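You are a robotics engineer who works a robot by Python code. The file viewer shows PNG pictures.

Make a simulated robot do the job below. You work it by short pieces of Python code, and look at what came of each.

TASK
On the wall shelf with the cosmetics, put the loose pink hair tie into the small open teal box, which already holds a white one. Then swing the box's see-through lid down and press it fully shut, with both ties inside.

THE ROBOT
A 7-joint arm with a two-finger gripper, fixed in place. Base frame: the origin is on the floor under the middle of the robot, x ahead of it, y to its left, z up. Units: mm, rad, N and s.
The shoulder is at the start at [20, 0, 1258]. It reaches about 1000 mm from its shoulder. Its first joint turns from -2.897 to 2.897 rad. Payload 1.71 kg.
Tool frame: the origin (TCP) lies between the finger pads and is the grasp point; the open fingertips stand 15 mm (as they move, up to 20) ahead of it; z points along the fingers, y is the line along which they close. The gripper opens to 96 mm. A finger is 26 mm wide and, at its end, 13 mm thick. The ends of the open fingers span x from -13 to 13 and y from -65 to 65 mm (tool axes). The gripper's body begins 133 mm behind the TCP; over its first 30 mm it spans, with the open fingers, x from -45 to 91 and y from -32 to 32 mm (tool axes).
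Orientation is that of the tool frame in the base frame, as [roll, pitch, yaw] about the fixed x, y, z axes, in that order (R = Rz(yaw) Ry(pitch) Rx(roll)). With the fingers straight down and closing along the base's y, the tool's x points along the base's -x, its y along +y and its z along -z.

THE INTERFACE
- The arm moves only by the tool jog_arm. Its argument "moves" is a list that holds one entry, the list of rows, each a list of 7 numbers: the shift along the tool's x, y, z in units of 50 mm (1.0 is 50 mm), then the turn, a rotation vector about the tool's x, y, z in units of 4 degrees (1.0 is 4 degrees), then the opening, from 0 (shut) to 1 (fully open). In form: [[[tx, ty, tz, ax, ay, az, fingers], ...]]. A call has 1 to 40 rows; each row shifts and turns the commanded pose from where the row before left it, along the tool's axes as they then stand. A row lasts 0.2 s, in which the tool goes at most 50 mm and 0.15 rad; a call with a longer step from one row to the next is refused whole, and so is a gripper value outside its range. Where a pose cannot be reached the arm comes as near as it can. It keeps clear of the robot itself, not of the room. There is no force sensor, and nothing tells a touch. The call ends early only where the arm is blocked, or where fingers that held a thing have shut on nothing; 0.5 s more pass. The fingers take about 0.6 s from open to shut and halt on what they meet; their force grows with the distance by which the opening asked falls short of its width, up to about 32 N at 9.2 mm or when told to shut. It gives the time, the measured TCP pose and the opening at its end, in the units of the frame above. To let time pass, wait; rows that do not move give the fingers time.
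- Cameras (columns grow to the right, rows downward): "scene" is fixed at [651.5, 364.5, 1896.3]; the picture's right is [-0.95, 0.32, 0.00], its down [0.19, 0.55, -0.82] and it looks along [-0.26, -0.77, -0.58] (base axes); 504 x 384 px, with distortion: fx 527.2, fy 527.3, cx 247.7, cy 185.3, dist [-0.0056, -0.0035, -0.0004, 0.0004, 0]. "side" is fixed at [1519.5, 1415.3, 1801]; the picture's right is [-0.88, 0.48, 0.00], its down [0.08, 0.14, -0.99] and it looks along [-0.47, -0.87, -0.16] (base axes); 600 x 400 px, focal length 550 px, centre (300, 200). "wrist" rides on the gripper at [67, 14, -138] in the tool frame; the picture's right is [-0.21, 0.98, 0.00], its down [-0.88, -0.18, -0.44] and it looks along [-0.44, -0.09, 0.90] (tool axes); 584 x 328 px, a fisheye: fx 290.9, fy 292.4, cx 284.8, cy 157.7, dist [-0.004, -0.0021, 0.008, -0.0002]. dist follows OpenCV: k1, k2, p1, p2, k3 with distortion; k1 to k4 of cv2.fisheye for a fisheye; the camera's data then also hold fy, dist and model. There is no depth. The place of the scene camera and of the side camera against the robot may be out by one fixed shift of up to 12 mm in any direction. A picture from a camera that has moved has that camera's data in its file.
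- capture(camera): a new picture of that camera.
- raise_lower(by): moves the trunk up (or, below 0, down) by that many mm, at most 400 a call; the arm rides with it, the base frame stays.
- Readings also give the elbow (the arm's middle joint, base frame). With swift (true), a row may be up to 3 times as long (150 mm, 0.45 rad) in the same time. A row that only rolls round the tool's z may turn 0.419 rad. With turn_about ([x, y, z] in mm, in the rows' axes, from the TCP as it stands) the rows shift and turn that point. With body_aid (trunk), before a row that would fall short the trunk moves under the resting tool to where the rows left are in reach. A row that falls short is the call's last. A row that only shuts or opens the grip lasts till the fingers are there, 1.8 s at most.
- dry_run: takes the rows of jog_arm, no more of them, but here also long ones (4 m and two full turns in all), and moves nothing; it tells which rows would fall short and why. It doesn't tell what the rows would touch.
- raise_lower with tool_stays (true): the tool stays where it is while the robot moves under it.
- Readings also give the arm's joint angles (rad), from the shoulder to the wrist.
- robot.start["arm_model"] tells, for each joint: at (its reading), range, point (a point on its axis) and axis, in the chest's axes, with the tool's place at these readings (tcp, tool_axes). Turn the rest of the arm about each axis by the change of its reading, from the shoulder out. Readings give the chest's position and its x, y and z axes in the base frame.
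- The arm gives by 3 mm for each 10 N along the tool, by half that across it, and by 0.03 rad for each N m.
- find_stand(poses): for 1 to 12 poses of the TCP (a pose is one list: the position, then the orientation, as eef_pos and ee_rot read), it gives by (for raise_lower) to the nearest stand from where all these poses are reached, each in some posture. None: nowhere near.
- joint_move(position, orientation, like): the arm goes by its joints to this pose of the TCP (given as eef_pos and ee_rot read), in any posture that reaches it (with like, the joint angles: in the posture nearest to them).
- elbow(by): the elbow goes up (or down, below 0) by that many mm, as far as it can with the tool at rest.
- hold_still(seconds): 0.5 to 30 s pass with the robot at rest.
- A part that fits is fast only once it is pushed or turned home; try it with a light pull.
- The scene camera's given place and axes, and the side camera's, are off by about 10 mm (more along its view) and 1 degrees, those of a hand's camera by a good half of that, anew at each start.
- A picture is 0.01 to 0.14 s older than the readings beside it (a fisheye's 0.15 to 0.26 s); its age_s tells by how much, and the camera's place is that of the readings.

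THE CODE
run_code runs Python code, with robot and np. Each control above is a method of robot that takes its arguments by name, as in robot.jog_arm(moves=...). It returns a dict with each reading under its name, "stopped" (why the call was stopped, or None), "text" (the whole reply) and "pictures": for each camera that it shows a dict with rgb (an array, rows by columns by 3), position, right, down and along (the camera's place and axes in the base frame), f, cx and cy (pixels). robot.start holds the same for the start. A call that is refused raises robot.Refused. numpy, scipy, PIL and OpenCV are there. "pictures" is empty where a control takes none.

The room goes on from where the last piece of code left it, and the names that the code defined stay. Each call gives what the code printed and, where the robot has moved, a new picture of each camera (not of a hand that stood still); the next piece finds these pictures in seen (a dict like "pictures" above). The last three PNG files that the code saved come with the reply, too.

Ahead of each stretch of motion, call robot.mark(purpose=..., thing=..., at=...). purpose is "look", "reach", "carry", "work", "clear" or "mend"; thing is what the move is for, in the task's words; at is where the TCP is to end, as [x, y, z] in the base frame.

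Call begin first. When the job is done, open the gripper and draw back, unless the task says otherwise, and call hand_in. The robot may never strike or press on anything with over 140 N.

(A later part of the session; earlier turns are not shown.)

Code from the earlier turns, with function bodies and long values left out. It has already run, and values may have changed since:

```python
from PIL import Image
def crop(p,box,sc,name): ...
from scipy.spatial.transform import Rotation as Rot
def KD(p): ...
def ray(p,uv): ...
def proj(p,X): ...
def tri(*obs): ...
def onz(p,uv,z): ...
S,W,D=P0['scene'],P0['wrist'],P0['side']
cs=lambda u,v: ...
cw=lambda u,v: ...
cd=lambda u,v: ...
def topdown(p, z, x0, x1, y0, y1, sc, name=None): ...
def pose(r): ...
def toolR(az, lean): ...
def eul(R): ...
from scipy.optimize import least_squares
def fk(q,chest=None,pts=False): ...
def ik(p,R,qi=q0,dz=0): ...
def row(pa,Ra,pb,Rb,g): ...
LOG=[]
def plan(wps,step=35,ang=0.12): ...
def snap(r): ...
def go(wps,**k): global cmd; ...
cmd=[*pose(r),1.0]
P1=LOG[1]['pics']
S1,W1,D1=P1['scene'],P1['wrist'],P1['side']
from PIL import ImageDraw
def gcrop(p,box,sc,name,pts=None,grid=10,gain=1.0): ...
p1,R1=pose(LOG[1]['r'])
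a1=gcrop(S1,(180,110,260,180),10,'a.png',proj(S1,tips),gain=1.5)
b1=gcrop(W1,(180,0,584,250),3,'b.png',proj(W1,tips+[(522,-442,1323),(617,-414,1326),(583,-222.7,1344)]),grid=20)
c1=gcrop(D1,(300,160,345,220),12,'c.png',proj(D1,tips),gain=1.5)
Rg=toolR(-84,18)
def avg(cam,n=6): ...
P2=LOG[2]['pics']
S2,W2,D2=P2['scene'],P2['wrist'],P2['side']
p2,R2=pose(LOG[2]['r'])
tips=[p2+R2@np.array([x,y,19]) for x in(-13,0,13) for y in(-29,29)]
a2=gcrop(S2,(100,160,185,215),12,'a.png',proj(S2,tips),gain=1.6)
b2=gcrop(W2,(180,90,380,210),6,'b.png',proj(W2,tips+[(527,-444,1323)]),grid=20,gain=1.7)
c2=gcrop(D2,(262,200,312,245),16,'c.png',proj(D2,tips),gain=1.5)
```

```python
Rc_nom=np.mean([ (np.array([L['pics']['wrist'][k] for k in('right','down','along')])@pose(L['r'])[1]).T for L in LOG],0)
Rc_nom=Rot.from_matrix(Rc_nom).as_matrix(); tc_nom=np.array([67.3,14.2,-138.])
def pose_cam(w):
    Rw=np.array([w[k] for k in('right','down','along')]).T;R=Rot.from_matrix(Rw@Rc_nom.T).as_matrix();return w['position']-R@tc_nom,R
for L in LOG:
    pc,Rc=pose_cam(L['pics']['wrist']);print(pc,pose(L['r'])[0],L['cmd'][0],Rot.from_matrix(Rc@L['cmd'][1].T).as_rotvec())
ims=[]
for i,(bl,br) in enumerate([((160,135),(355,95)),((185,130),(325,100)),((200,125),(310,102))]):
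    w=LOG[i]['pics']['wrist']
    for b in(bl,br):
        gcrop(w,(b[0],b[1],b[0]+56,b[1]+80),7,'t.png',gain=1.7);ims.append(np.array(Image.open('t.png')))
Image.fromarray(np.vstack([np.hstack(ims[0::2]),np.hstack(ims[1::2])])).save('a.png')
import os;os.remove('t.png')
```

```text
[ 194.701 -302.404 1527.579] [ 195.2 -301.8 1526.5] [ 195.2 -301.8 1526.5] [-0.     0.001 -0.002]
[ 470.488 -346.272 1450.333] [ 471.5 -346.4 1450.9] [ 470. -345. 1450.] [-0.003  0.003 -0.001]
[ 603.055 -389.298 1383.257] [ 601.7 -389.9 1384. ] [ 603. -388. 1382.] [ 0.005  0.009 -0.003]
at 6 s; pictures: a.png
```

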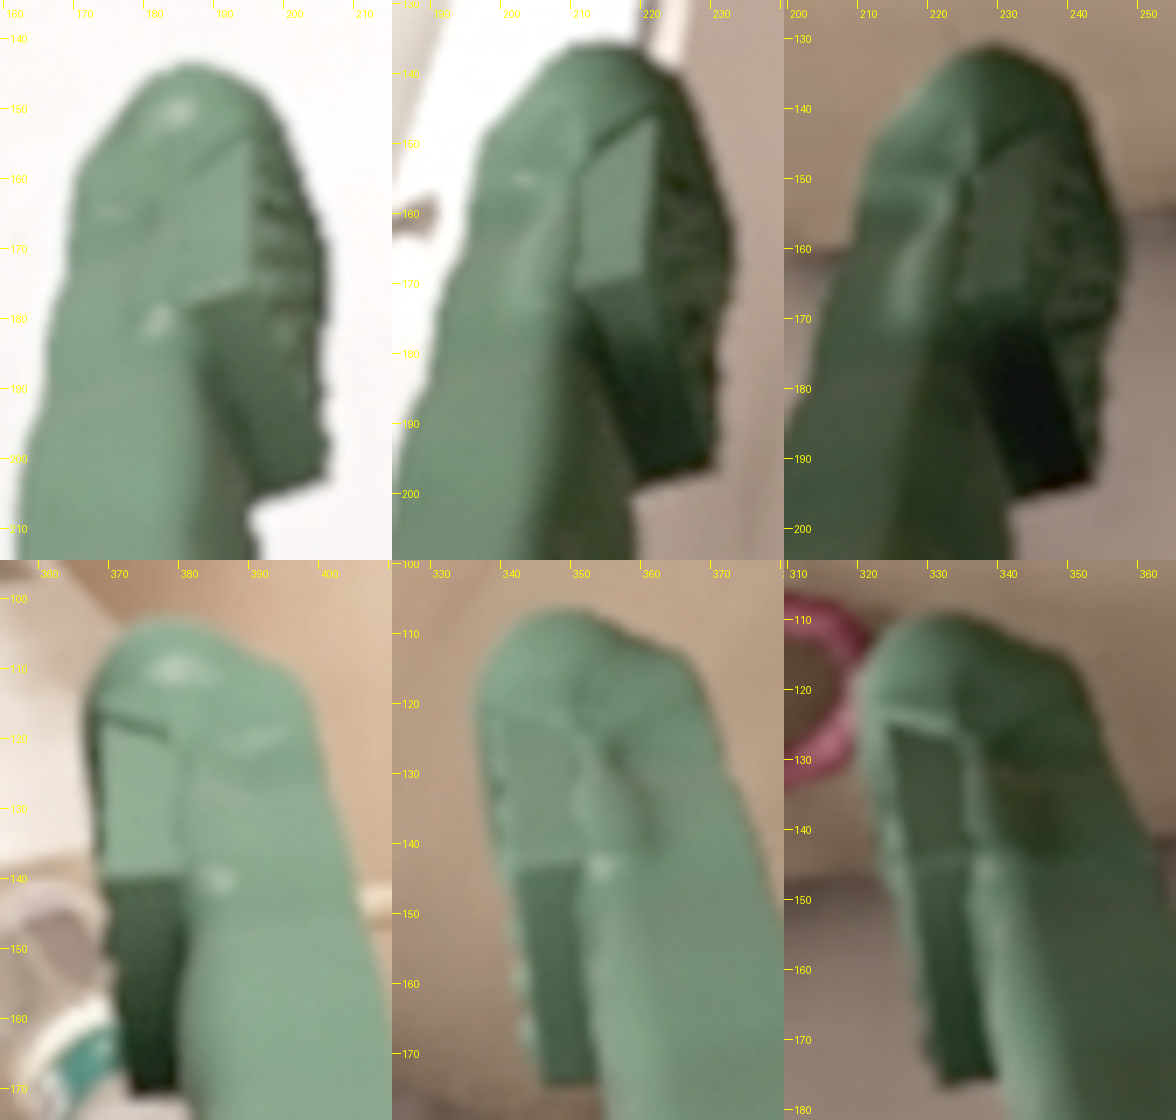

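```python
def adj(p,e):
    q=dict(p);Rw=np.array([p[k] for k in('right','down','along')]).T
    q['position']=p['position']+Rw@e[:3];Rn=Rw@Rot.from_rotvec(e[3:]*1e-3).as_matrix()
    q['right'],q['down'],q['along']=Rn.T;return q
def wcam(p,R,base=W):
    q=dict(base);q['position']=p+R@tc_nom;q['right'],q['down'],q['along']=(R@Rc_nom).T;return q
def mpose(L):
    pc,Rc=pose_cam(L['pics']['wrist']);p,R=pose(L['r']);return (p+pc)/2,Rot.from_matrix([R,Rc]).mean().as_matrix()
org=[((160,135),(355,95)),((185,130),(325,100)),((200,125),(310,102))]
raw=[([(324,481),(250,287),(192,150)],[(131,1096),(104,879),(168,703)]),([(713,470),(644,275),(604,125)],[(543,1086),(516,866),(558,692)]),([(1090,482),(1028,287),(994,127)],[(940,1086),(904,863),(941,696)])]
FO=[[np.array([(org[i][j][0]+(x-392*i)/7-.5,org[i][j][1]+(y-560*j)/7-.5) for x,y in raw[i][j]]) for j in(0,1)] for i in range(3)]
a0=lambda x,y:(340+x/7-.5,y/7-.5)
# (cam, log index, finger side, tool x, uv)
EXT=[('scene',0,1,-6.5,a0(414,795)),('scene',0,1,6.5,a0(478,790)),('scene',0,-1,-6.5,a0(166,592)),('scene',0,-1,6.5,a0(220,588)),
('scene',1,1,-6.5,a1(153,530)),('scene',1,1,6.5,a1(232,580)),('scene',1,-1,-6.5,a1(422,315)),('scene',1,-1,6.5,a1(497,360)),
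('scene',2,1,6.5,a2(245,412)),('scene',2,-1,6.5,a2(660,310)),
('side',1,1,0,c1(195,575)),('side',1,-1,0,c1(275,535)),('side',2,1,0,c2(243,420)),('side',2,-1,0,c2(457,388))]
PTS={'corner':[('wrist',0,cw(68,330)),('wrist',1,b1(308,477)),('wrist',2,b2(92,430)),('scene',0,a2(890,314))],
'tie':[('wrist',0,cw(176,440)),('wrist',2,b2(764,184)),('scene',0,a2(306,526)),('side',0,c2(239,590))],
'red':[('wrist',0,cw(563,368)),('wrist',1,b1(843,70)),('scene',0,cs(662,376))],
'star':[('wrist',0,cw(886,300)),('scene',0,cs(710,757))],
'ptop':[('scene',0,cs(454,255)),('side',0,cd(537,186))],
'gtop':[('scene',0,cs(385,483)),('side',0,cd(563,245))]}
X0={'corner':(527,-444,1323),'tie':(620,-414,1326),'red':(585,-222,1344),'star':(603,-53,1340),'ptop':(649,-200,1440),'gtop':(682,-113,1430)}
def bundle(verbose=True):
    names=list(PTS);n=len(LOG);MP=[mpose(L) for L in LOG]
    def unpack(x):
        return x[:6],x[6:12],x[12:18],x[18:20],x[20:32].reshape(3,4),x[32:32+6*n].reshape(n,6),dict(zip(names,x[32+6*n:].reshape(-1,3)))
    def cams(x):
        ew,es,ed,w,F,dp,X=unpack(x)
        PP=[(MP[i][0]+dp[i,:3],Rot.from_rotvec(dp[i,3:]*1e-3).as_matrix()@MP[i][1]) for i in range(n)]
        return PP,{'wrist':[adj(wcam(*PP[i],LOG[i]['pics']['wrist']),ew) for i in range(n)],'scene':[adj(L['pics']['scene'],es) for L in LOG],'side':[adj(L['pics']['side'],ed) for L in LOG]}
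    def f(x):
        ew,es,ed,w,F,dp,X=unpack(x);PP,C=cams(x);res=[ew[:3]/3.5,ew[3:]/6,es[:3]/8,es[3:]/10,ed[:3]/8,ed[3:]/10,(dp[:,:3]/.6).ravel(),(dp[:,3:]/1.5).ravel(),[(w[1]-7)/1]]
        T=adj(wcam(np.zeros(3),np.eye(3)),ew)
        for i in range(3):
            ya,za,yc,zc=F[i];op=LOG[i]['r']['opening']
            for j,sg in enumerate((-1,1)):
                res.append(((proj(T,[(-w[0],sg*ya,za),(w[0],sg*ya,za),(w[1],sg*yc,zc)])-FO[i][j])/np.array([[.6],[.6],[1.2]])).ravel())
            res.append([(zc+6.2-(20-5*(op/96)**2))/1.2,(yc-op/2-7)/2])
        for c,i,sg,tx,uv in EXT:
            res.append((proj(C[c][i],PP[i][0]+PP[i][1]@np.array([np.sign(tx)*w[1],sg*F[i][2],F[i][3]]))[0]-uv)/.6)
        for k in names:
            for c,i,uv in PTS[k]: res.append((proj(C[c][i],X[k])[0]-uv)/(.7 if c=='wrist' else .4))
        return np.concatenate(res)
    x=np.r_[np.zeros(18),9,6.5,46,-10,56,9,30,-8,38,12,22,-7,29,13,np.zeros(6*n),np.ravel([X0[k] for k in names])]
    r=least_squares(f,x,loss='soft_l1');sd=np.sqrt(np.diag(np.linalg.inv(r.jac.T@r.jac)))
    u=unpack(r.x);us=unpack(sd)
    if verbose:
        print('rms',np.sqrt(np.mean(r.fun**2)),'max',np.abs(r.fun).max());
        for a in u[:5]:print(a)
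        for k in names:print(k,u[6][k],us[6][k])
    return u,*cams(r.x)
U,PP,C=bundle()
print(PP[2][0])
zt=U[6]['tie'][2]
for uv in [(660,190),(770,98),(760,270),(706,190),(832,178)]: X=onz(C['wrist'][2],b2(*uv),zt);print(X,np.linalg.norm(X-U[6]['tie']))
for uv in [(420,392),(850,343),(1190,302)]: print(onz(C['wrist'][2],b2(*uv),zt-2.5))
```

```text
rms 0.6365869954409188 max 3.2645152557023494
[-0.515  2.325  0.836  3.849  8.272  9.301]
[-7.508 -3.444 -2.47  -4.356  1.915 -1.699]
[0.179 0.343 1.803 0.187 0.12  3.603]
[8.198 7.881]
[[ 41.93  -20.266  55.546   8.95 ]
 [ 29.08  -18.249  38.661  12.044]
 [ 22.13  -17.413  29.512  12.781]]
corner [ 527.588 -440.634 1324.74 ] [0.904 1.441 1.752]
tie [ 621.413 -413.567 1325.161] [0.866 1.5   1.756]
red [ 588.184 -220.866 1344.098] [1.129 1.588 1.697]
star [ 608.133  -50.798 1342.592] [1.52  2.174 2.553]
ptop [ 653.769 -194.911 1443.048] [1.355 3.075 2.177]
gtop [ 686.475 -109.031 1433.133] [1.484 2.911 2.288]
[ 602.243 -389.929 1383.935]
[ 608.333 -412.461 1325.161] 13.127064181324759
[ 622.412 -400.891 1325.161] 12.715314846166514
[ 619.878 -426.841 1325.161] 13.362228921420959
[ 613.915 -413.277 1325.161] 7.5031997949969425
[ 629.472 -413.631 1325.161] 8.059546104244715
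[ 573.215 -442.938 1322.661]
[ 631.65  -443.367 1322.661]
[ 679.879 -443.073 1322.661]
at 6 s; pictures: none, as the robot has not moved
```

```python
robot.mark(purpose='reach',thing='pink hair tie',at=[621,-413,1343])
Rg=toolR(-84,17.5)
r=go([((617,-407,1364),Rg,0.43,18),((621.5,-412,1352),Rg,0.41,8)])
if r:
    for c in('scene','wrist','side'): LOG[-1]['pics'][c]=avg(c)
    P3=LOG[3]['pics']
    a3=gcrop(P3['scene'],(90,170,175,225),12,'a.png',gain=1.6)
    b3=gcrop(P3['wrist'],(170,90,370,210),6,'b.png',grid=20,gain=1.7)
    c3=gcrop(P3['side'],(255,210,305,250),16,'c.png',gain=1.5)
```

```text
4 rows None
clock: 7.4
eef_pos: [619.9, -416.3, 1352.5]
ee_rot: [-3.135, 0.297, 1.673]
opening: 40.6
joint angles: [0.532, 0.862, -0.03, 0.595, -0.209, 1.494, 0.918]
elbow: [303.1, -168.2, 1533.3]
joints allow a turn about the tool's z of: [2.094, -4.014]
trunk travel left (down, up): [-379.0, 7.0]
chest position: [21.9, -0.3, 1299.7]
chest axes: [[0.9999, -0.0001, -0.0167], [0.0001, 1.0, 0.0], [0.0167, 0.0, 0.9999]]
err [-1.6 -4.3  0.5] [ 0.008  0.007 -0.004]
log 3
at 7 s; pictures: scene, wrist, side, a.png, b.png, c.png
```

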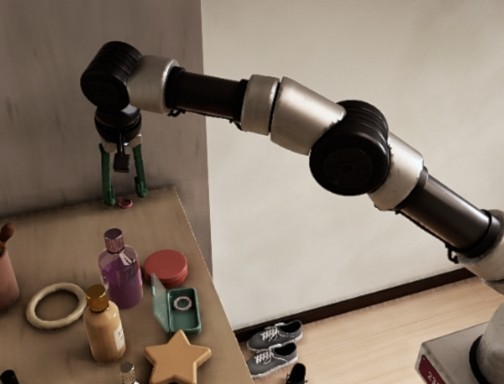

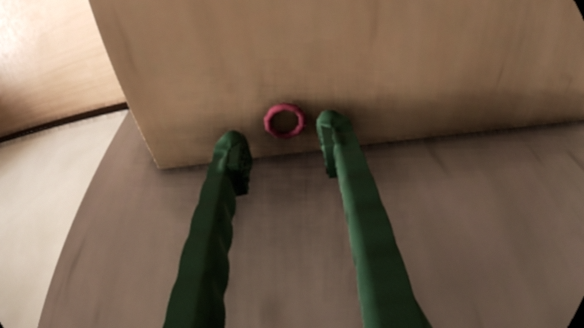

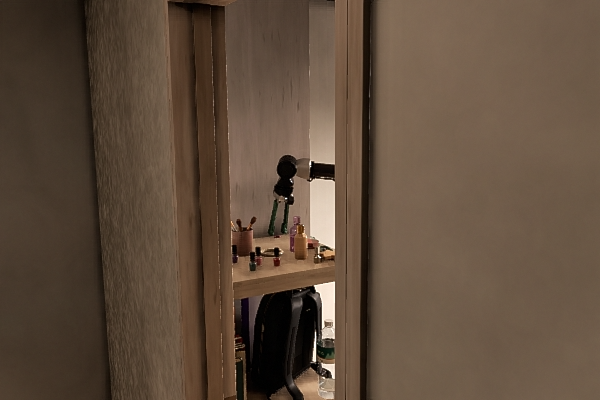

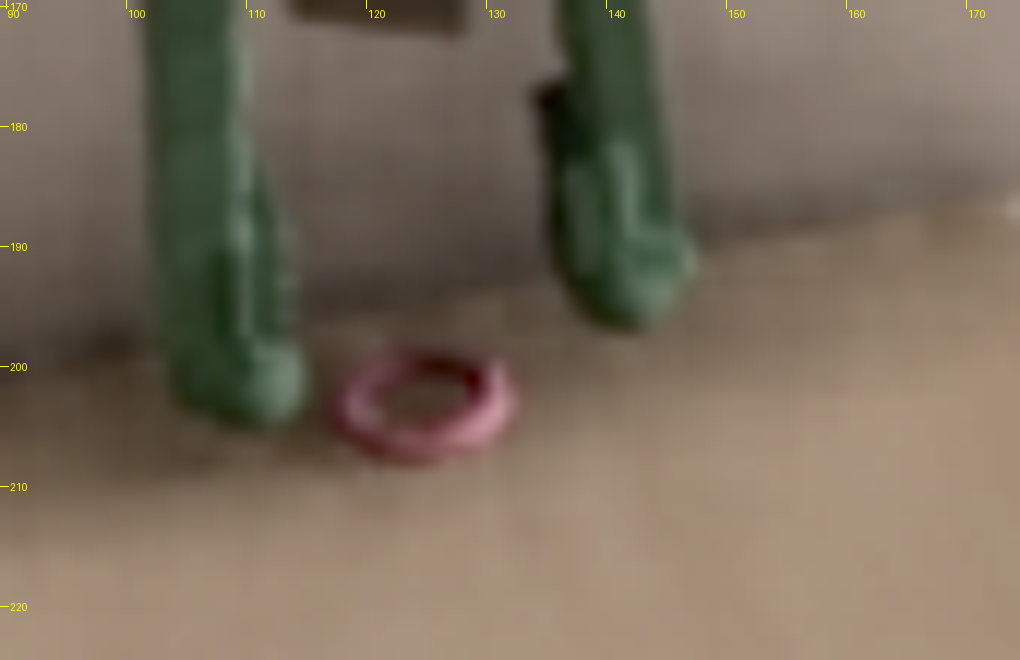

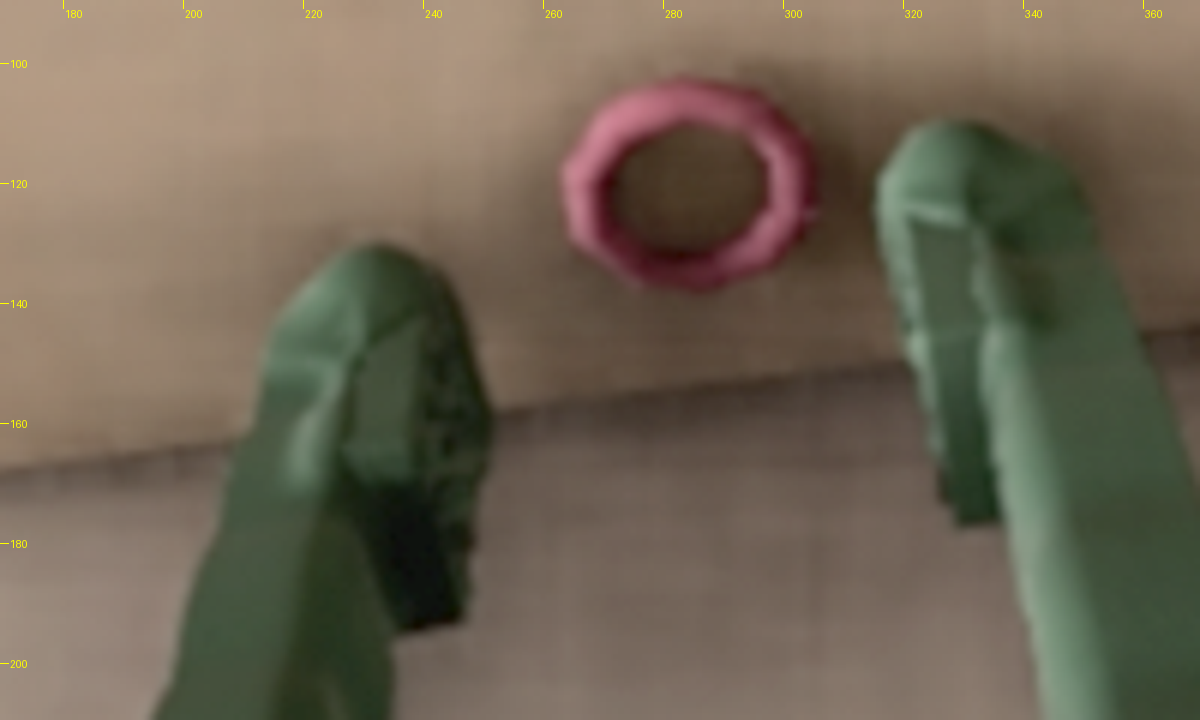

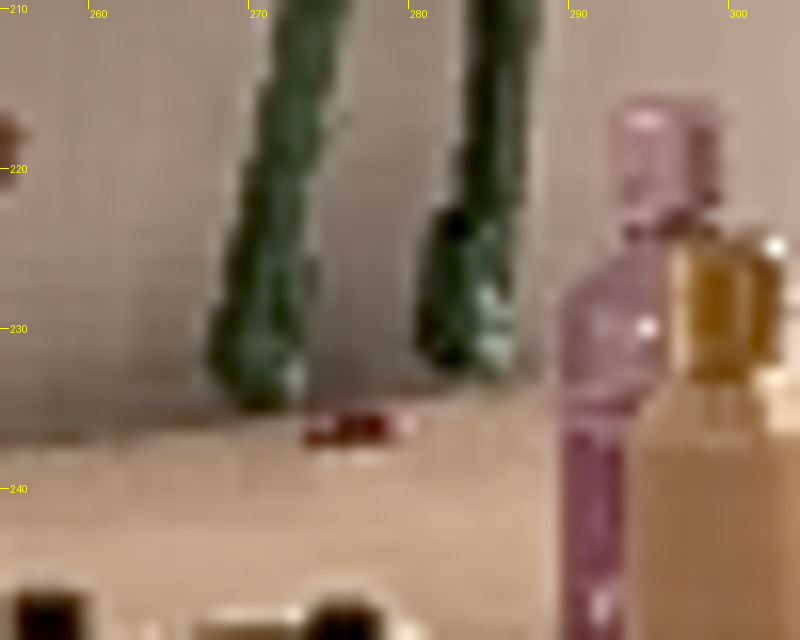

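```python
PTS['tie'].append(('wrist',3,b3(690,184)))
PTS['corner'].append(('wrist',3,(158,168.5)))
U,PP,C=bundle()
print(PP[3][0],mpose(LOG[3])[0],pose_cam(LOG[3]['pics']['wrist'])[0])
p,R=PP[3]
sp=np.array([p+R@np.array([7.5,y,13.1]) for y in(-27.6,27.6)]);print(sp,sp.mean(0)-U[6]['tie'])
print('scene',(proj(C['scene'][3],sp)-[90,170]+.5)*12,'side',(proj(C['side'][3],sp-[0,0,6.3])-[255,210]+.5)*16,(proj(C['side'][3],U[6]['tie'])-[255,210]+.5)*16)
print('wrist',(proj(C['wrist'][3],sp)-[170,90]+.5)*6)
zt=U[6]['tie'][2]
for uv in [(561,184),(690,77),(695,292),(818,184)]: X=onz(C['wrist'][3],b3(*uv),zt);print(X,np.linalg.norm(X-U[6]['tie']))
```

```text
rms 0.6245421912667607 max 3.116777751524893
[-0.501  2.481  0.304  4.558  8.139  9.156]
[-7.056 -3.936 -3.47  -5.178  1.282 -2.071]
[ 0.209  0.402  1.367  0.078 -0.016  3.647]
[8.218 7.886]
[[ 42.045 -20.443  55.69    8.931]
 [ 29.159 -18.418  38.771  12.152]
 [ 22.19  -17.579  29.607  12.835]]
corner [ 527.95  -441.087 1323.825] [0.875 1.249 1.571]
tie [ 621.857 -413.675 1324.744] [0.66  1.35  1.722]
red [ 588.435 -220.524 1343.943] [1.107 1.543 1.703]
star [ 608.286  -50.424 1342.357] [1.51  2.091 2.538]
ptop [ 654.062 -194.883 1442.811] [1.339 3.071 2.164]
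gtop [ 686.773 -108.889 1432.895] [1.466 2.911 2.276]
[ 619.227 -415.688 1352.793] [ 619.614 -415.67  1352.583] [ 619.328 -415.04  1352.666]
[[ 591.319 -415.159 1338.284]
 [ 646.237 -409.598 1337.86 ]] [-3.079  1.296 13.328]
scene [[622.231 290.05 ]
 [254.252 385.735]] side [[464.78  383.052]
 [267.422 415.137]] [[353.056 428.291]]
wrist [[382.679 319.542]
 [954.942 200.884]]
[ 609.188 -411.796 1324.744] 12.807532135142068
[ 623.143 -401.232 1324.744] 12.509802852834664
[ 621.031 -427.551 1324.744] 13.900134637073808
[ 634.653 -415.544 1324.744] 12.931449414671755
at 7 s; pictures: none, as the robot has not moved
```

```python
def look(sbox,wbox,dbox=None,ss=12,ws=6):
    for c in('scene','wrist','side'): LOG[-1]['pics'][c]=avg(c)
    P=LOG[-1]['pics']
    return gcrop(P['scene'],sbox,ss,'a.png',gain=1.6),gcrop(P['wrist'],wbox,ws,'b.png',grid=20,gain=1.6),(gcrop(P['side'],dbox,16,'c.png',gain=1.5) if dbox else None)
r=go([(cmd[0]+[3.2,1.2,-10],Rg,0.41,6)])
a4,b4,c4=look((90,170,175,225),(170,90,370,210),(255,210,305,250))
print(mpose(LOG[-1])[0])
```

```text
2 rows None
clock: 8.2
eef_pos: [624.2, -412.0, 1344.9]
ee_rot: [-3.136, 0.299, 1.673]
opening: 40.6
joint angles: [0.525, 0.866, -0.031, 0.616, -0.209, 1.47, 0.929]
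elbow: [306.2, -163.6, 1534.1]
joints allow a turn about the tool's z of: [2.094, -4.014]
trunk travel left (down, up): [-379.0, 7.0]
chest position: [21.6, -0.1, 1299.7]
chest axes: [[0.9999, -0.0001, -0.0164], [0.0001, 1.0, -0.0001], [0.0164, 0.0001, 0.9999]]
err [-0.5 -1.2  2.9] [ 0.006  0.006 -0.004]
log 4
[ 624.065 -412.681 1344.029]
at 8 s; pictures: scene, wrist, side, a.png, b.png, c.png
```

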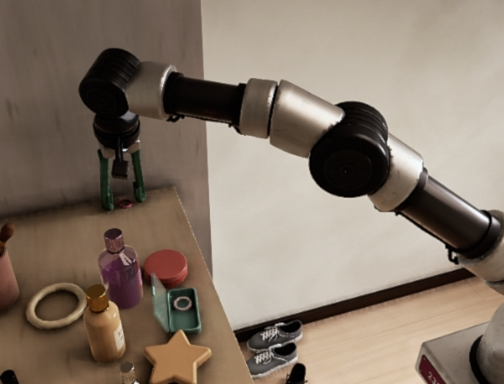

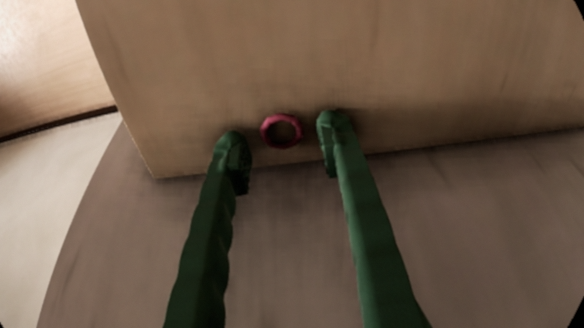

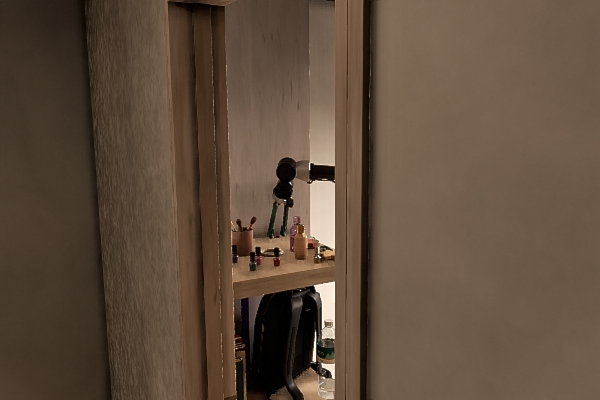

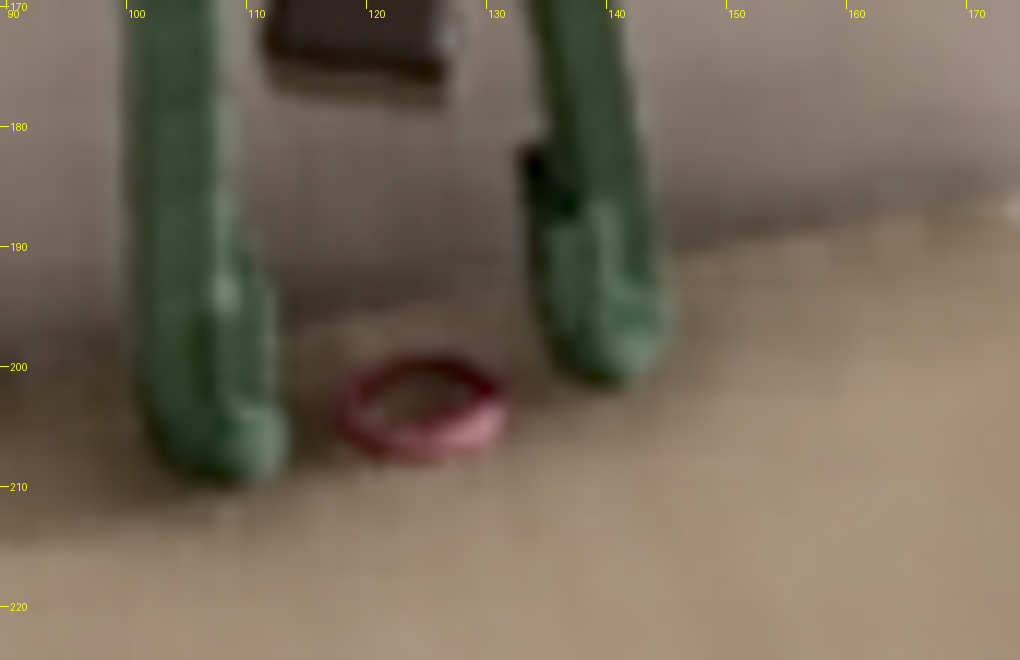

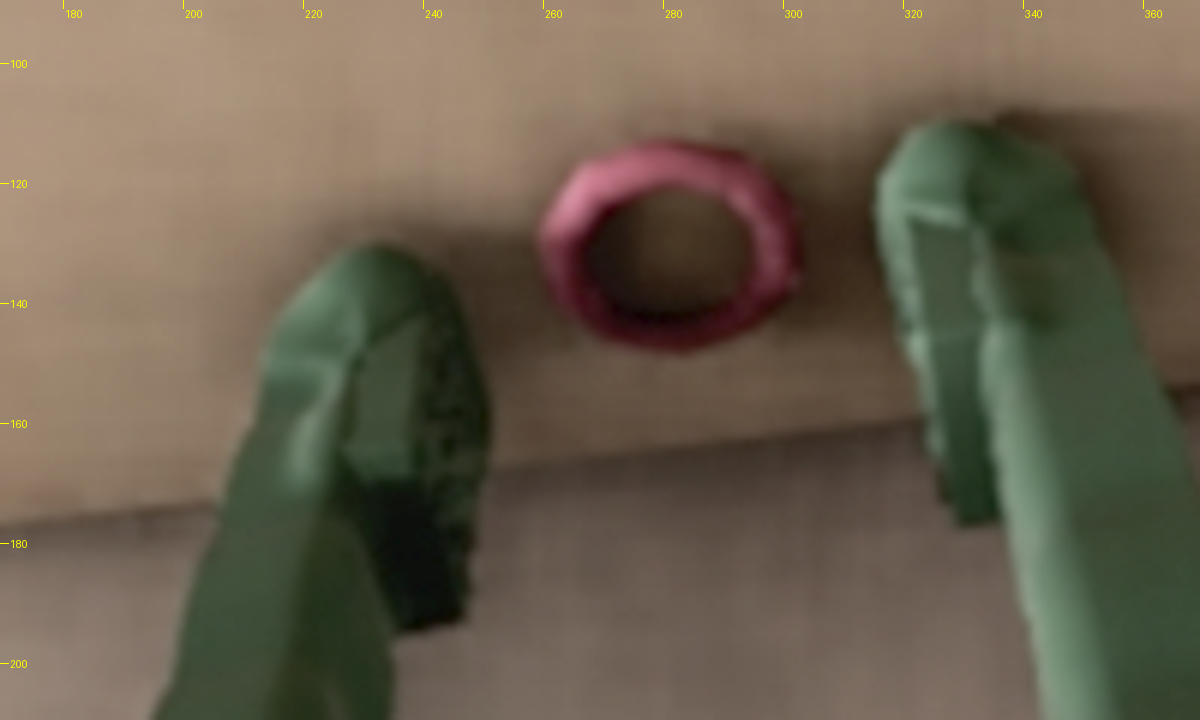

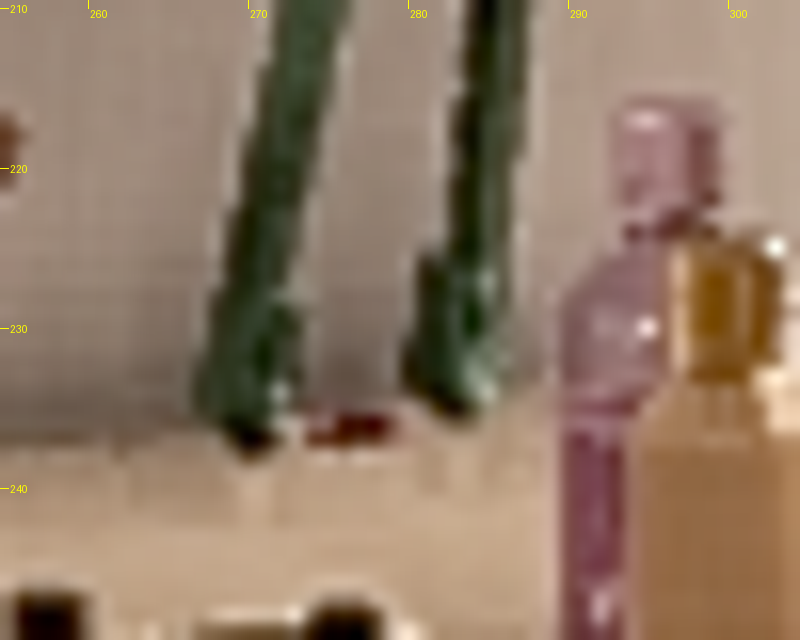

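```python
pc=cmd[0]+[-0.7,0,-0.5]
r=go([(pc,Rg,0.33),(pc,Rg,0.26),(pc,Rg,0.19),(pc,Rg,0.19)])
a5,b5,c5=look((90,170,175,225),(170,90,370,210),(255,210,305,250))
print(mpose(LOG[-1])[0])
```

```text
4 rows None
clock: 9.6
eef_pos: [624.6, -412.7, 1343.7]
ee_rot: [-3.138, 0.309, 1.672]
opening: 20.2
joint angles: [0.522, 0.852, -0.033, 0.644, -0.215, 1.45, 0.934]
elbow: [305.2, -166.7, 1537.6]
joints allow a turn about the tool's z of: [2.094, -4.014]
trunk travel left (down, up): [-379.0, 7.0]
chest position: [22.1, -0.1, 1299.7]
chest axes: [[0.9999, -0.0001, -0.0168], [0.0001, 1.0, -0.0001], [0.0168, 0.0001, 0.9999]]
err [ 0.6 -1.9  2.2] [-0.004  0.003 -0.005]
log 5
[ 624.285 -412.435 1344.162]
at 10 s; pictures: scene, wrist, side, a.png, b.png, c.png
```

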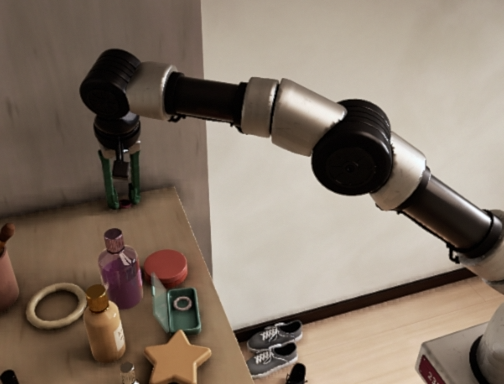

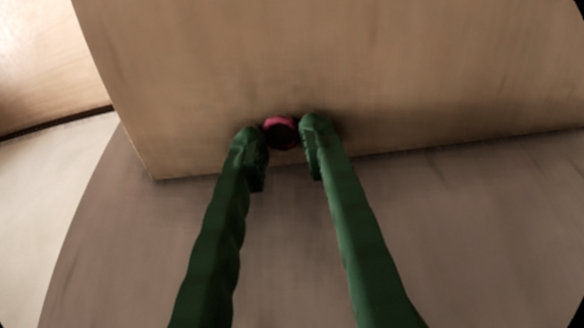

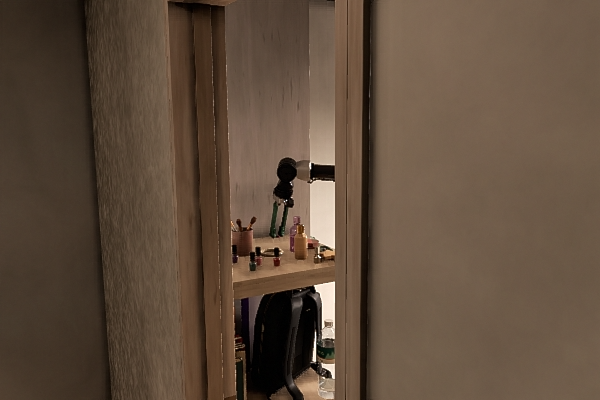

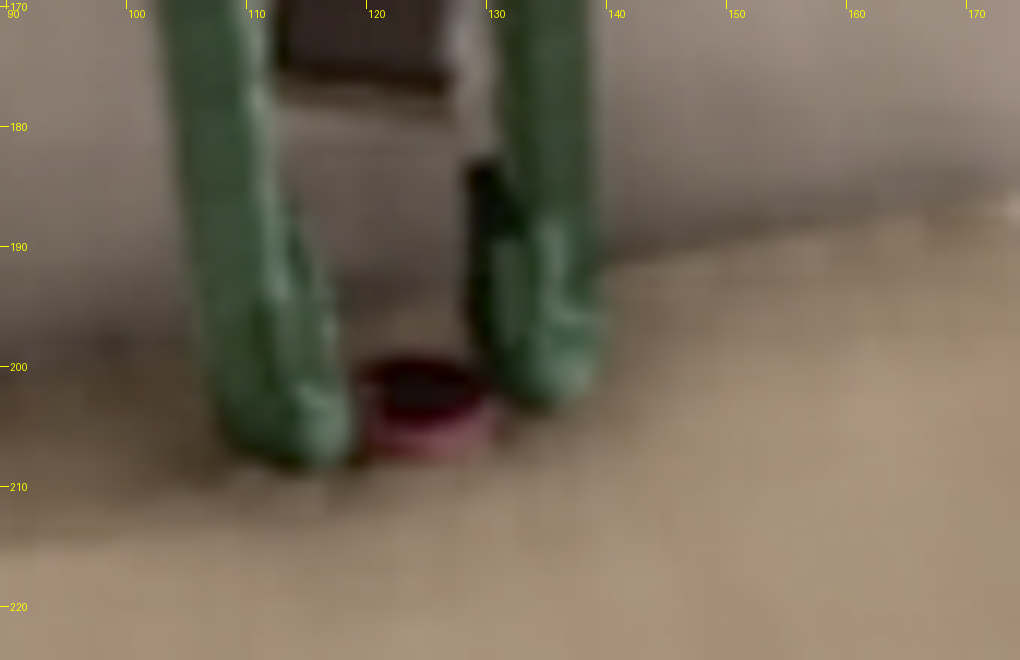

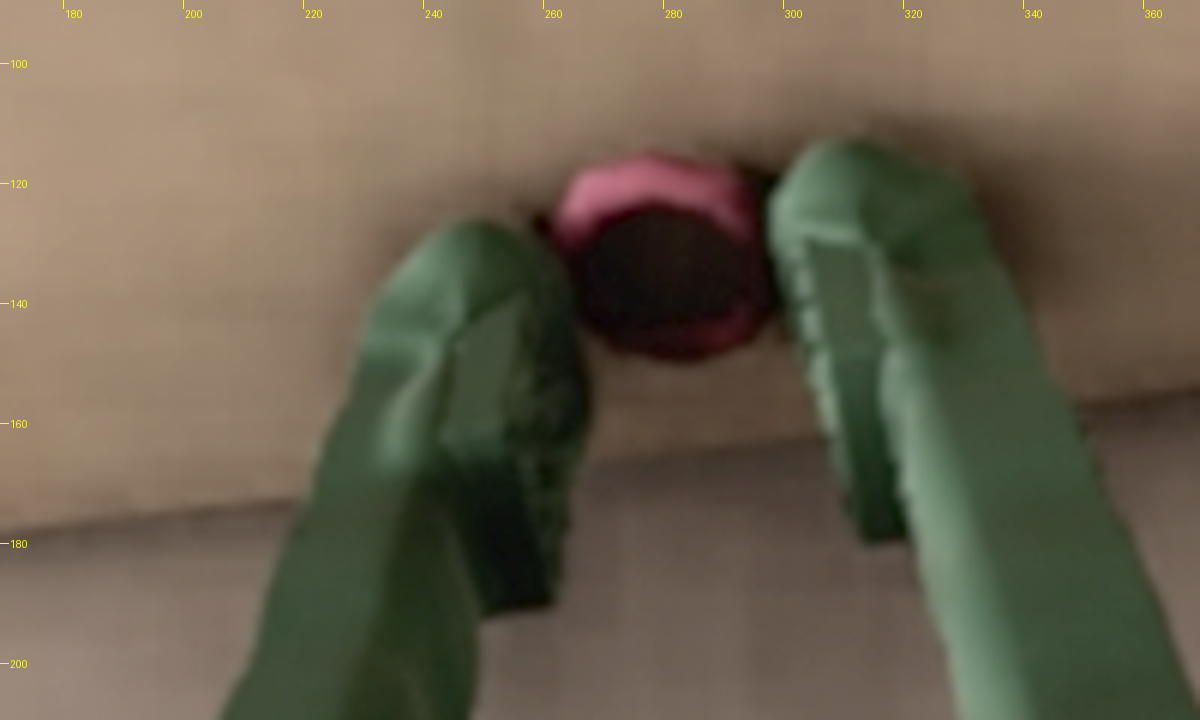

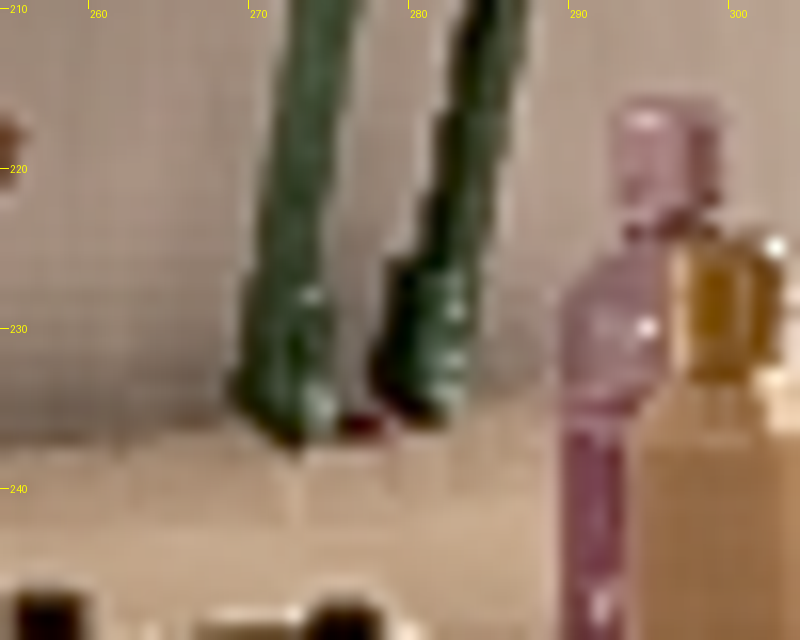

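```python
robot.mark(purpose='carry',thing='pink hair tie',at=[581,-122,1350])
r=go([((622,-408,1354),Rg,0.19,8),((608,-392,1376),toolR(-80,17.5),0.19,16)])
a6,b6,c6=look((90,160,175,225),(170,90,370,210),(255,210,305,250))
```

```text
4 rows None
clock: 11.6
eef_pos: [605.6, -392.9, 1378.2]
ee_rot: [-3.139, 0.306, 1.744]
opening: 18.4
joint angles: [0.517, 0.728, -0.023, 0.782, -0.211, 1.422, 0.878]
elbow: [277.0, -146.4, 1575.8]
joints allow a turn about the tool's z of: [2.269, -4.014]
trunk travel left (down, up): [-379.0, 7.0]
chest position: [21.6, -0.1, 1299.7]
chest axes: [[0.9999, -0.0001, -0.0164], [0.0001, 1.0, -0.0001], [0.0164, 0.0001, 0.9999]]
err [-2.4 -0.9  2.2] [-0.001  0.002 -0.002]
log 6
at 12 s; pictures: scene, wrist, side, a.png, b.png, c.png
```

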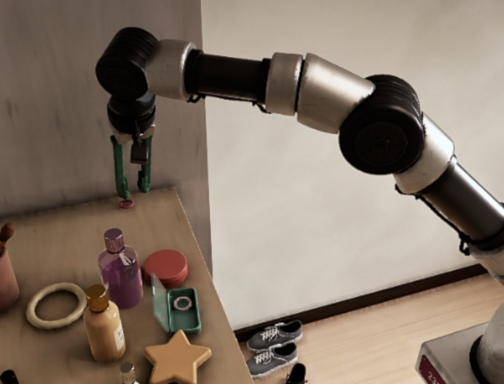

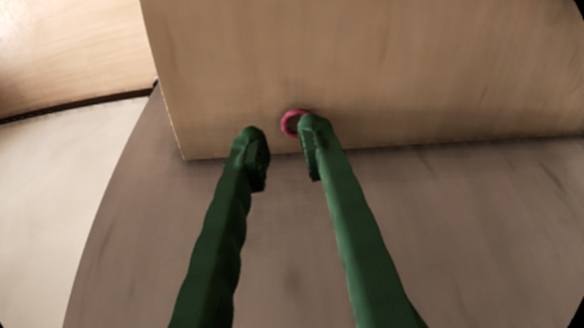

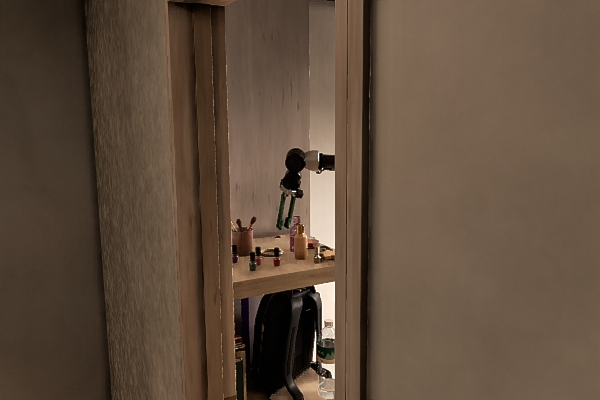

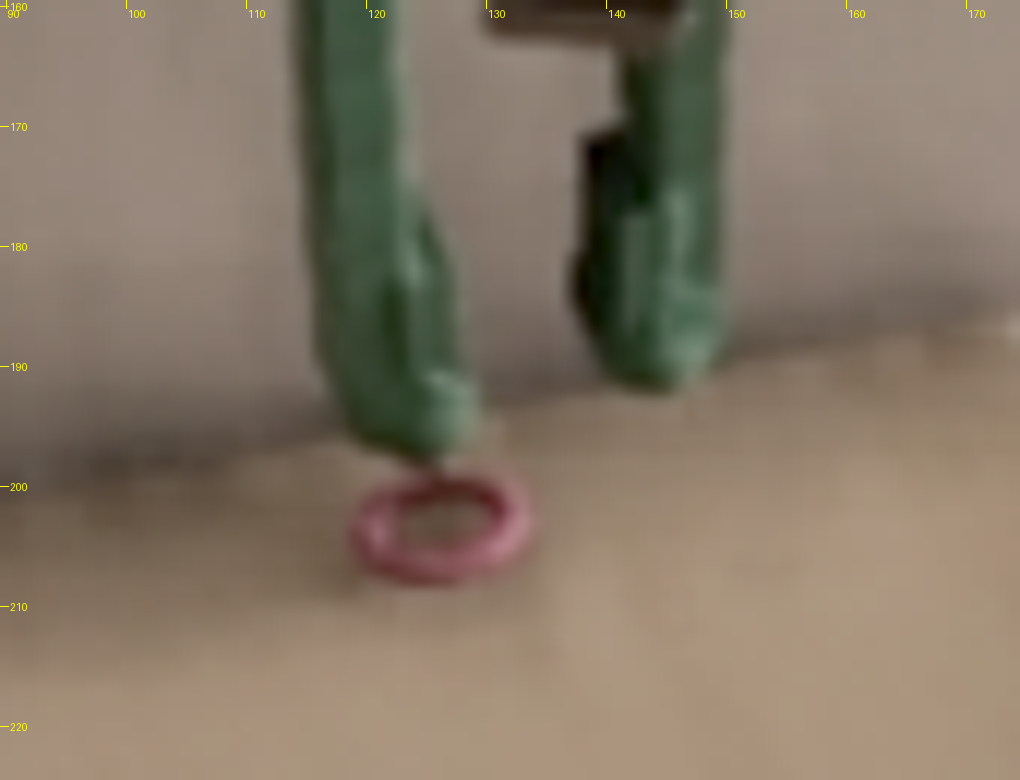

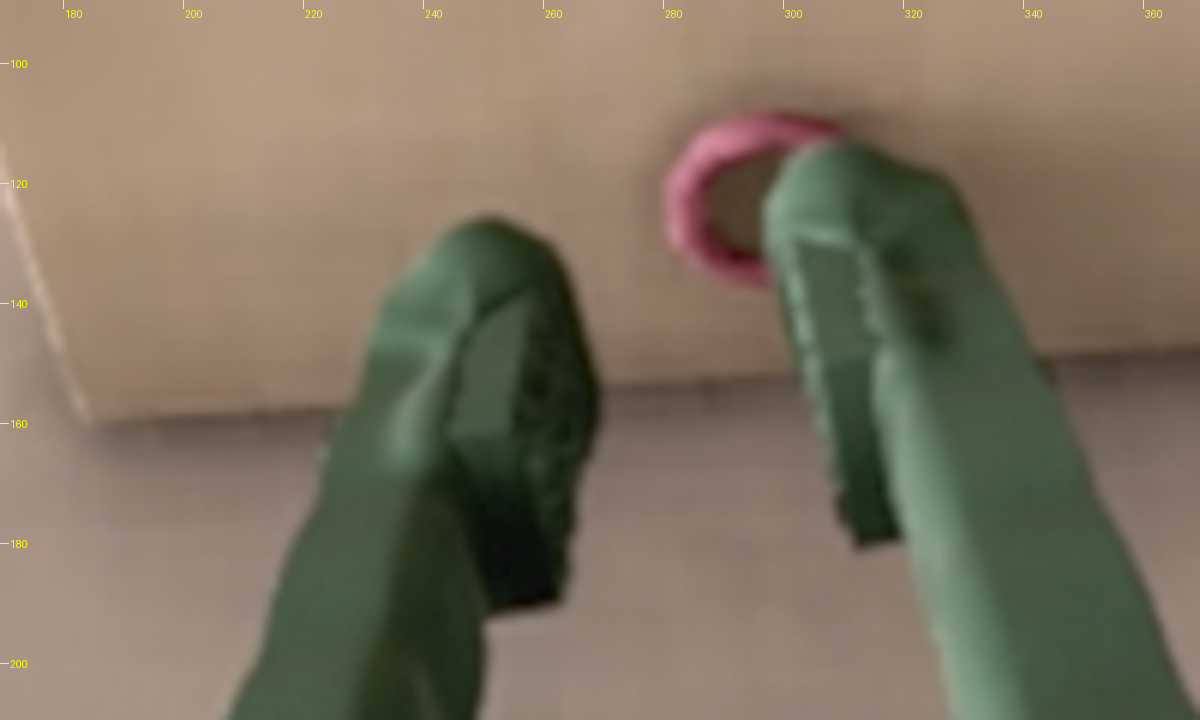

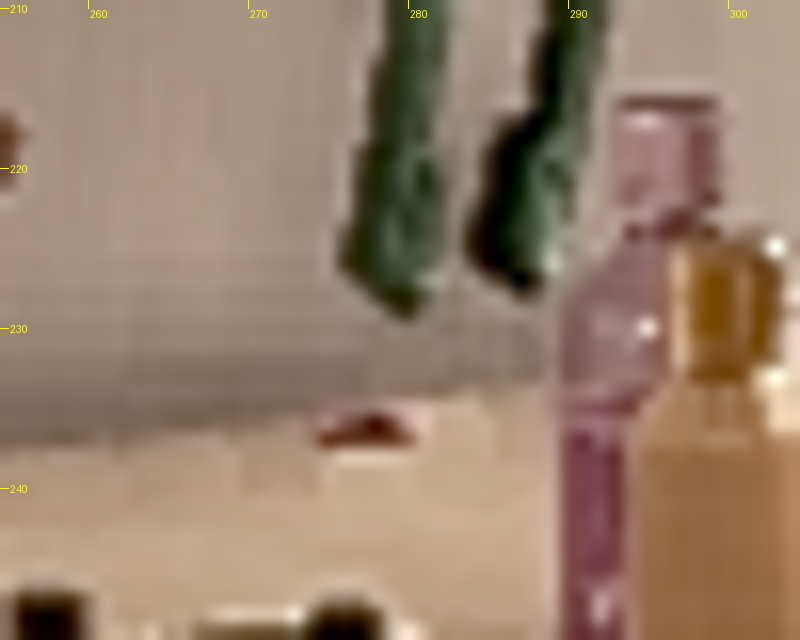

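```python
SC=C['scene'][0];DC=C['side'][0];EW=U[0]
def WC(i): return adj(wcam(*mpose(LOG[i]),LOG[i]['pics']['wrist']),EW)
print(onz(SC,a2(306,526),zt),onz(SC,a6(443,529),zt),onz(WC(6),b6(771,199),zt))
robot.mark(purpose='mend',thing='pink hair tie',at=[621,-412,1341])
r=go([((617,-405,1360),Rg,0.38,18),((621.3,-411,1349),Rg,0.38,14),((621.3,-411,1338),Rg,0.38,6)])
a7,b7,c7=look((90,170,175,225),(170,90,370,210),(255,210,305,250))
print(mpose(LOG[-1])[0])
```

```text
[ 622.301 -414.274 1324.744] [ 620.009 -412.725 1324.744] [ 619.186 -412.716 1324.744]
5 rows None
clock: 12.9
eef_pos: [619.5, -411.2, 1344.0]
ee_rot: [-3.137, 0.305, 1.674]
opening: 36.4
joint angles: [0.52, 0.829, -0.042, 0.691, -0.206, 1.428, 0.935]
elbow: [296.3, -162.5, 1543.8]
joints allow a turn about the tool's z of: [2.094, -4.014]
trunk travel left (down, up): [-379.0, 7.0]
chest position: [21.4, 0.1, 1299.8]
chest axes: [[0.9999, -0.0001, -0.0162], [0.0001, 1.0, -0.0002], [0.0162, 0.0002, 0.9999]]
err [-1.8 -0.2  6. ] [-0.     0.004 -0.003]
log 7
[ 619.806 -410.558 1343.794]
at 13 s; pictures: scene, wrist, side, a.png, b.png, c.png
```

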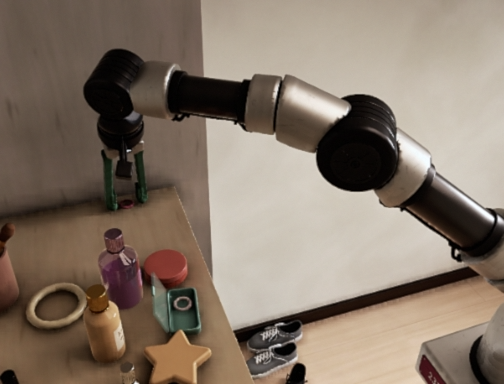

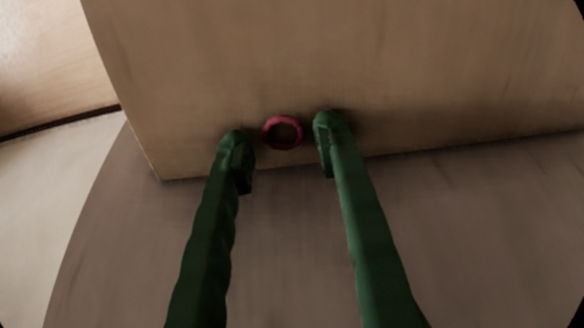

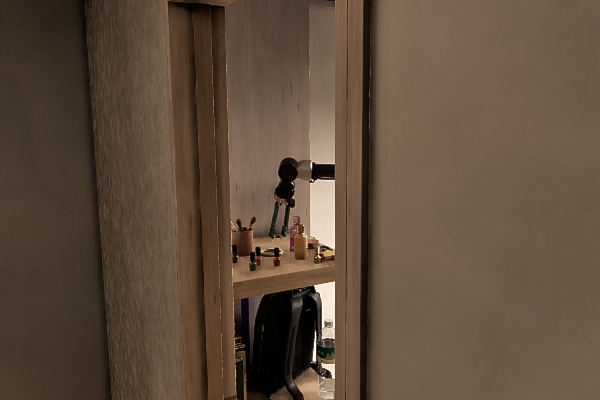

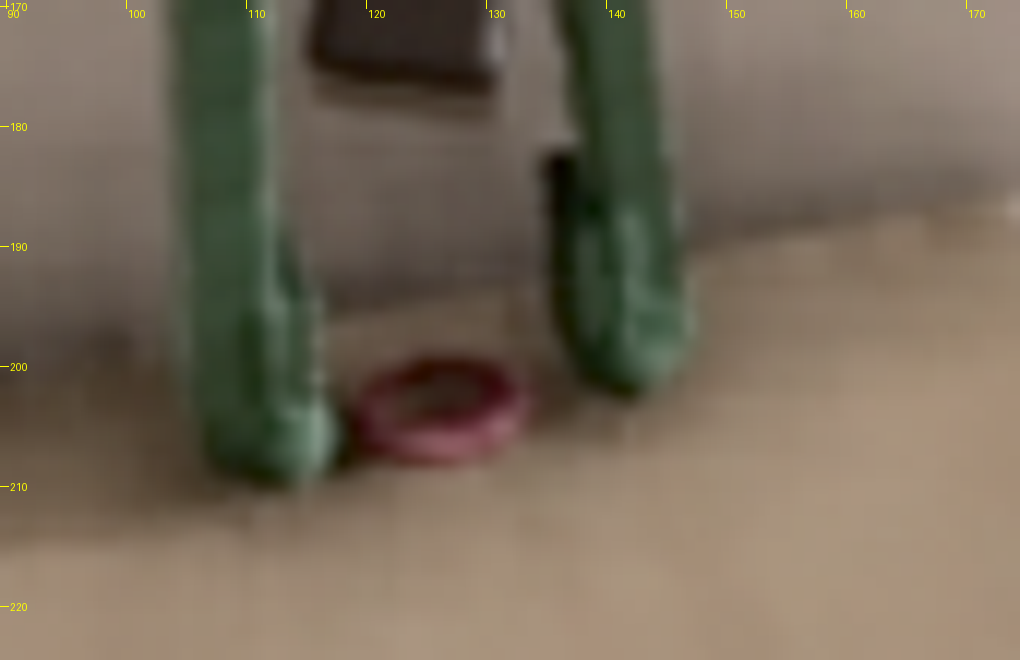

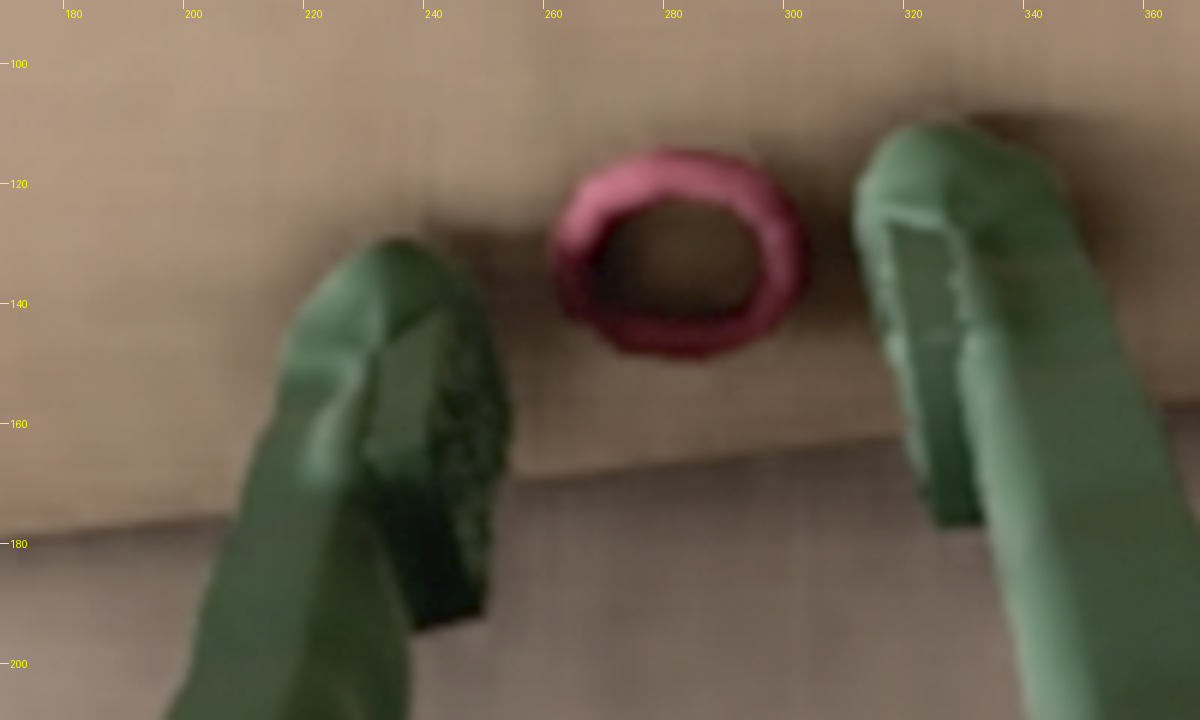

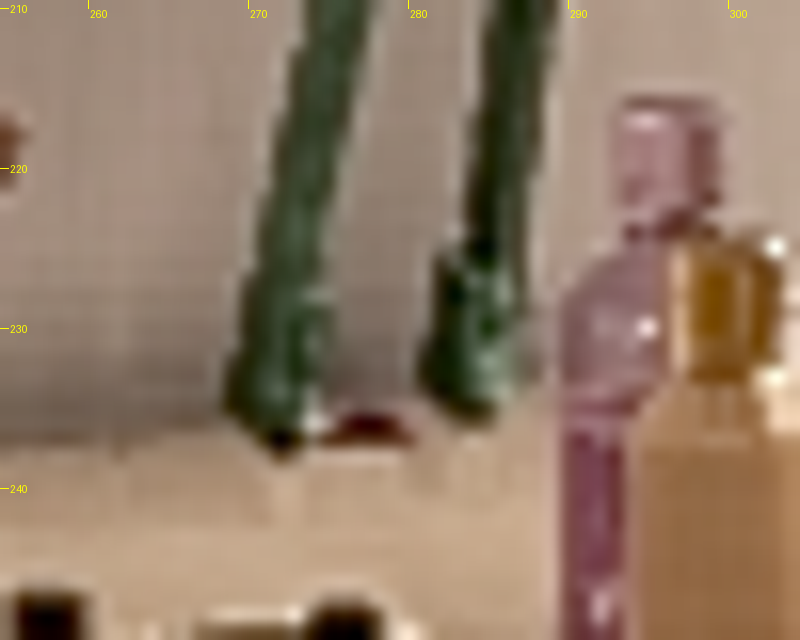

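```python
pc=cmd[0]+[-0.3,-0.5,1.0]
r=go([(pc,Rg,0.28),(pc,Rg,0.2),(pc,Rg,0.135),(pc,Rg,0.135)])
a8,b8,c8=look((90,170,175,225),(170,90,370,210),(255,210,305,250))
print(mpose(LOG[-1])[0])
```

```text
4 rows None
clock: 13.9
eef_pos: [619.0, -411.6, 1343.6]
ee_rot: [-3.138, 0.304, 1.673]
opening: 17.9
joint angles: [0.52, 0.831, -0.04, 0.684, -0.206, 1.433, 0.934]
elbow: [300.2, -162.2, 1542.4]
joints allow a turn about the tool's z of: [2.094, -4.014]
trunk travel left (down, up): [-379.0, 7.0]
chest position: [22.0, 0.0, 1299.7]
chest axes: [[0.9999, -0.0001, -0.0167], [0.0, 1.0, -0.0002], [0.0167, 0.0002, 0.9999]]
err [-2.  -0.1  4.6] [ 0.001  0.004 -0.004]
log 8
[ 619.81  -411.343 1344.275]
at 14 s; pictures: scene, wrist, side, a.png, b.png, c.png
```

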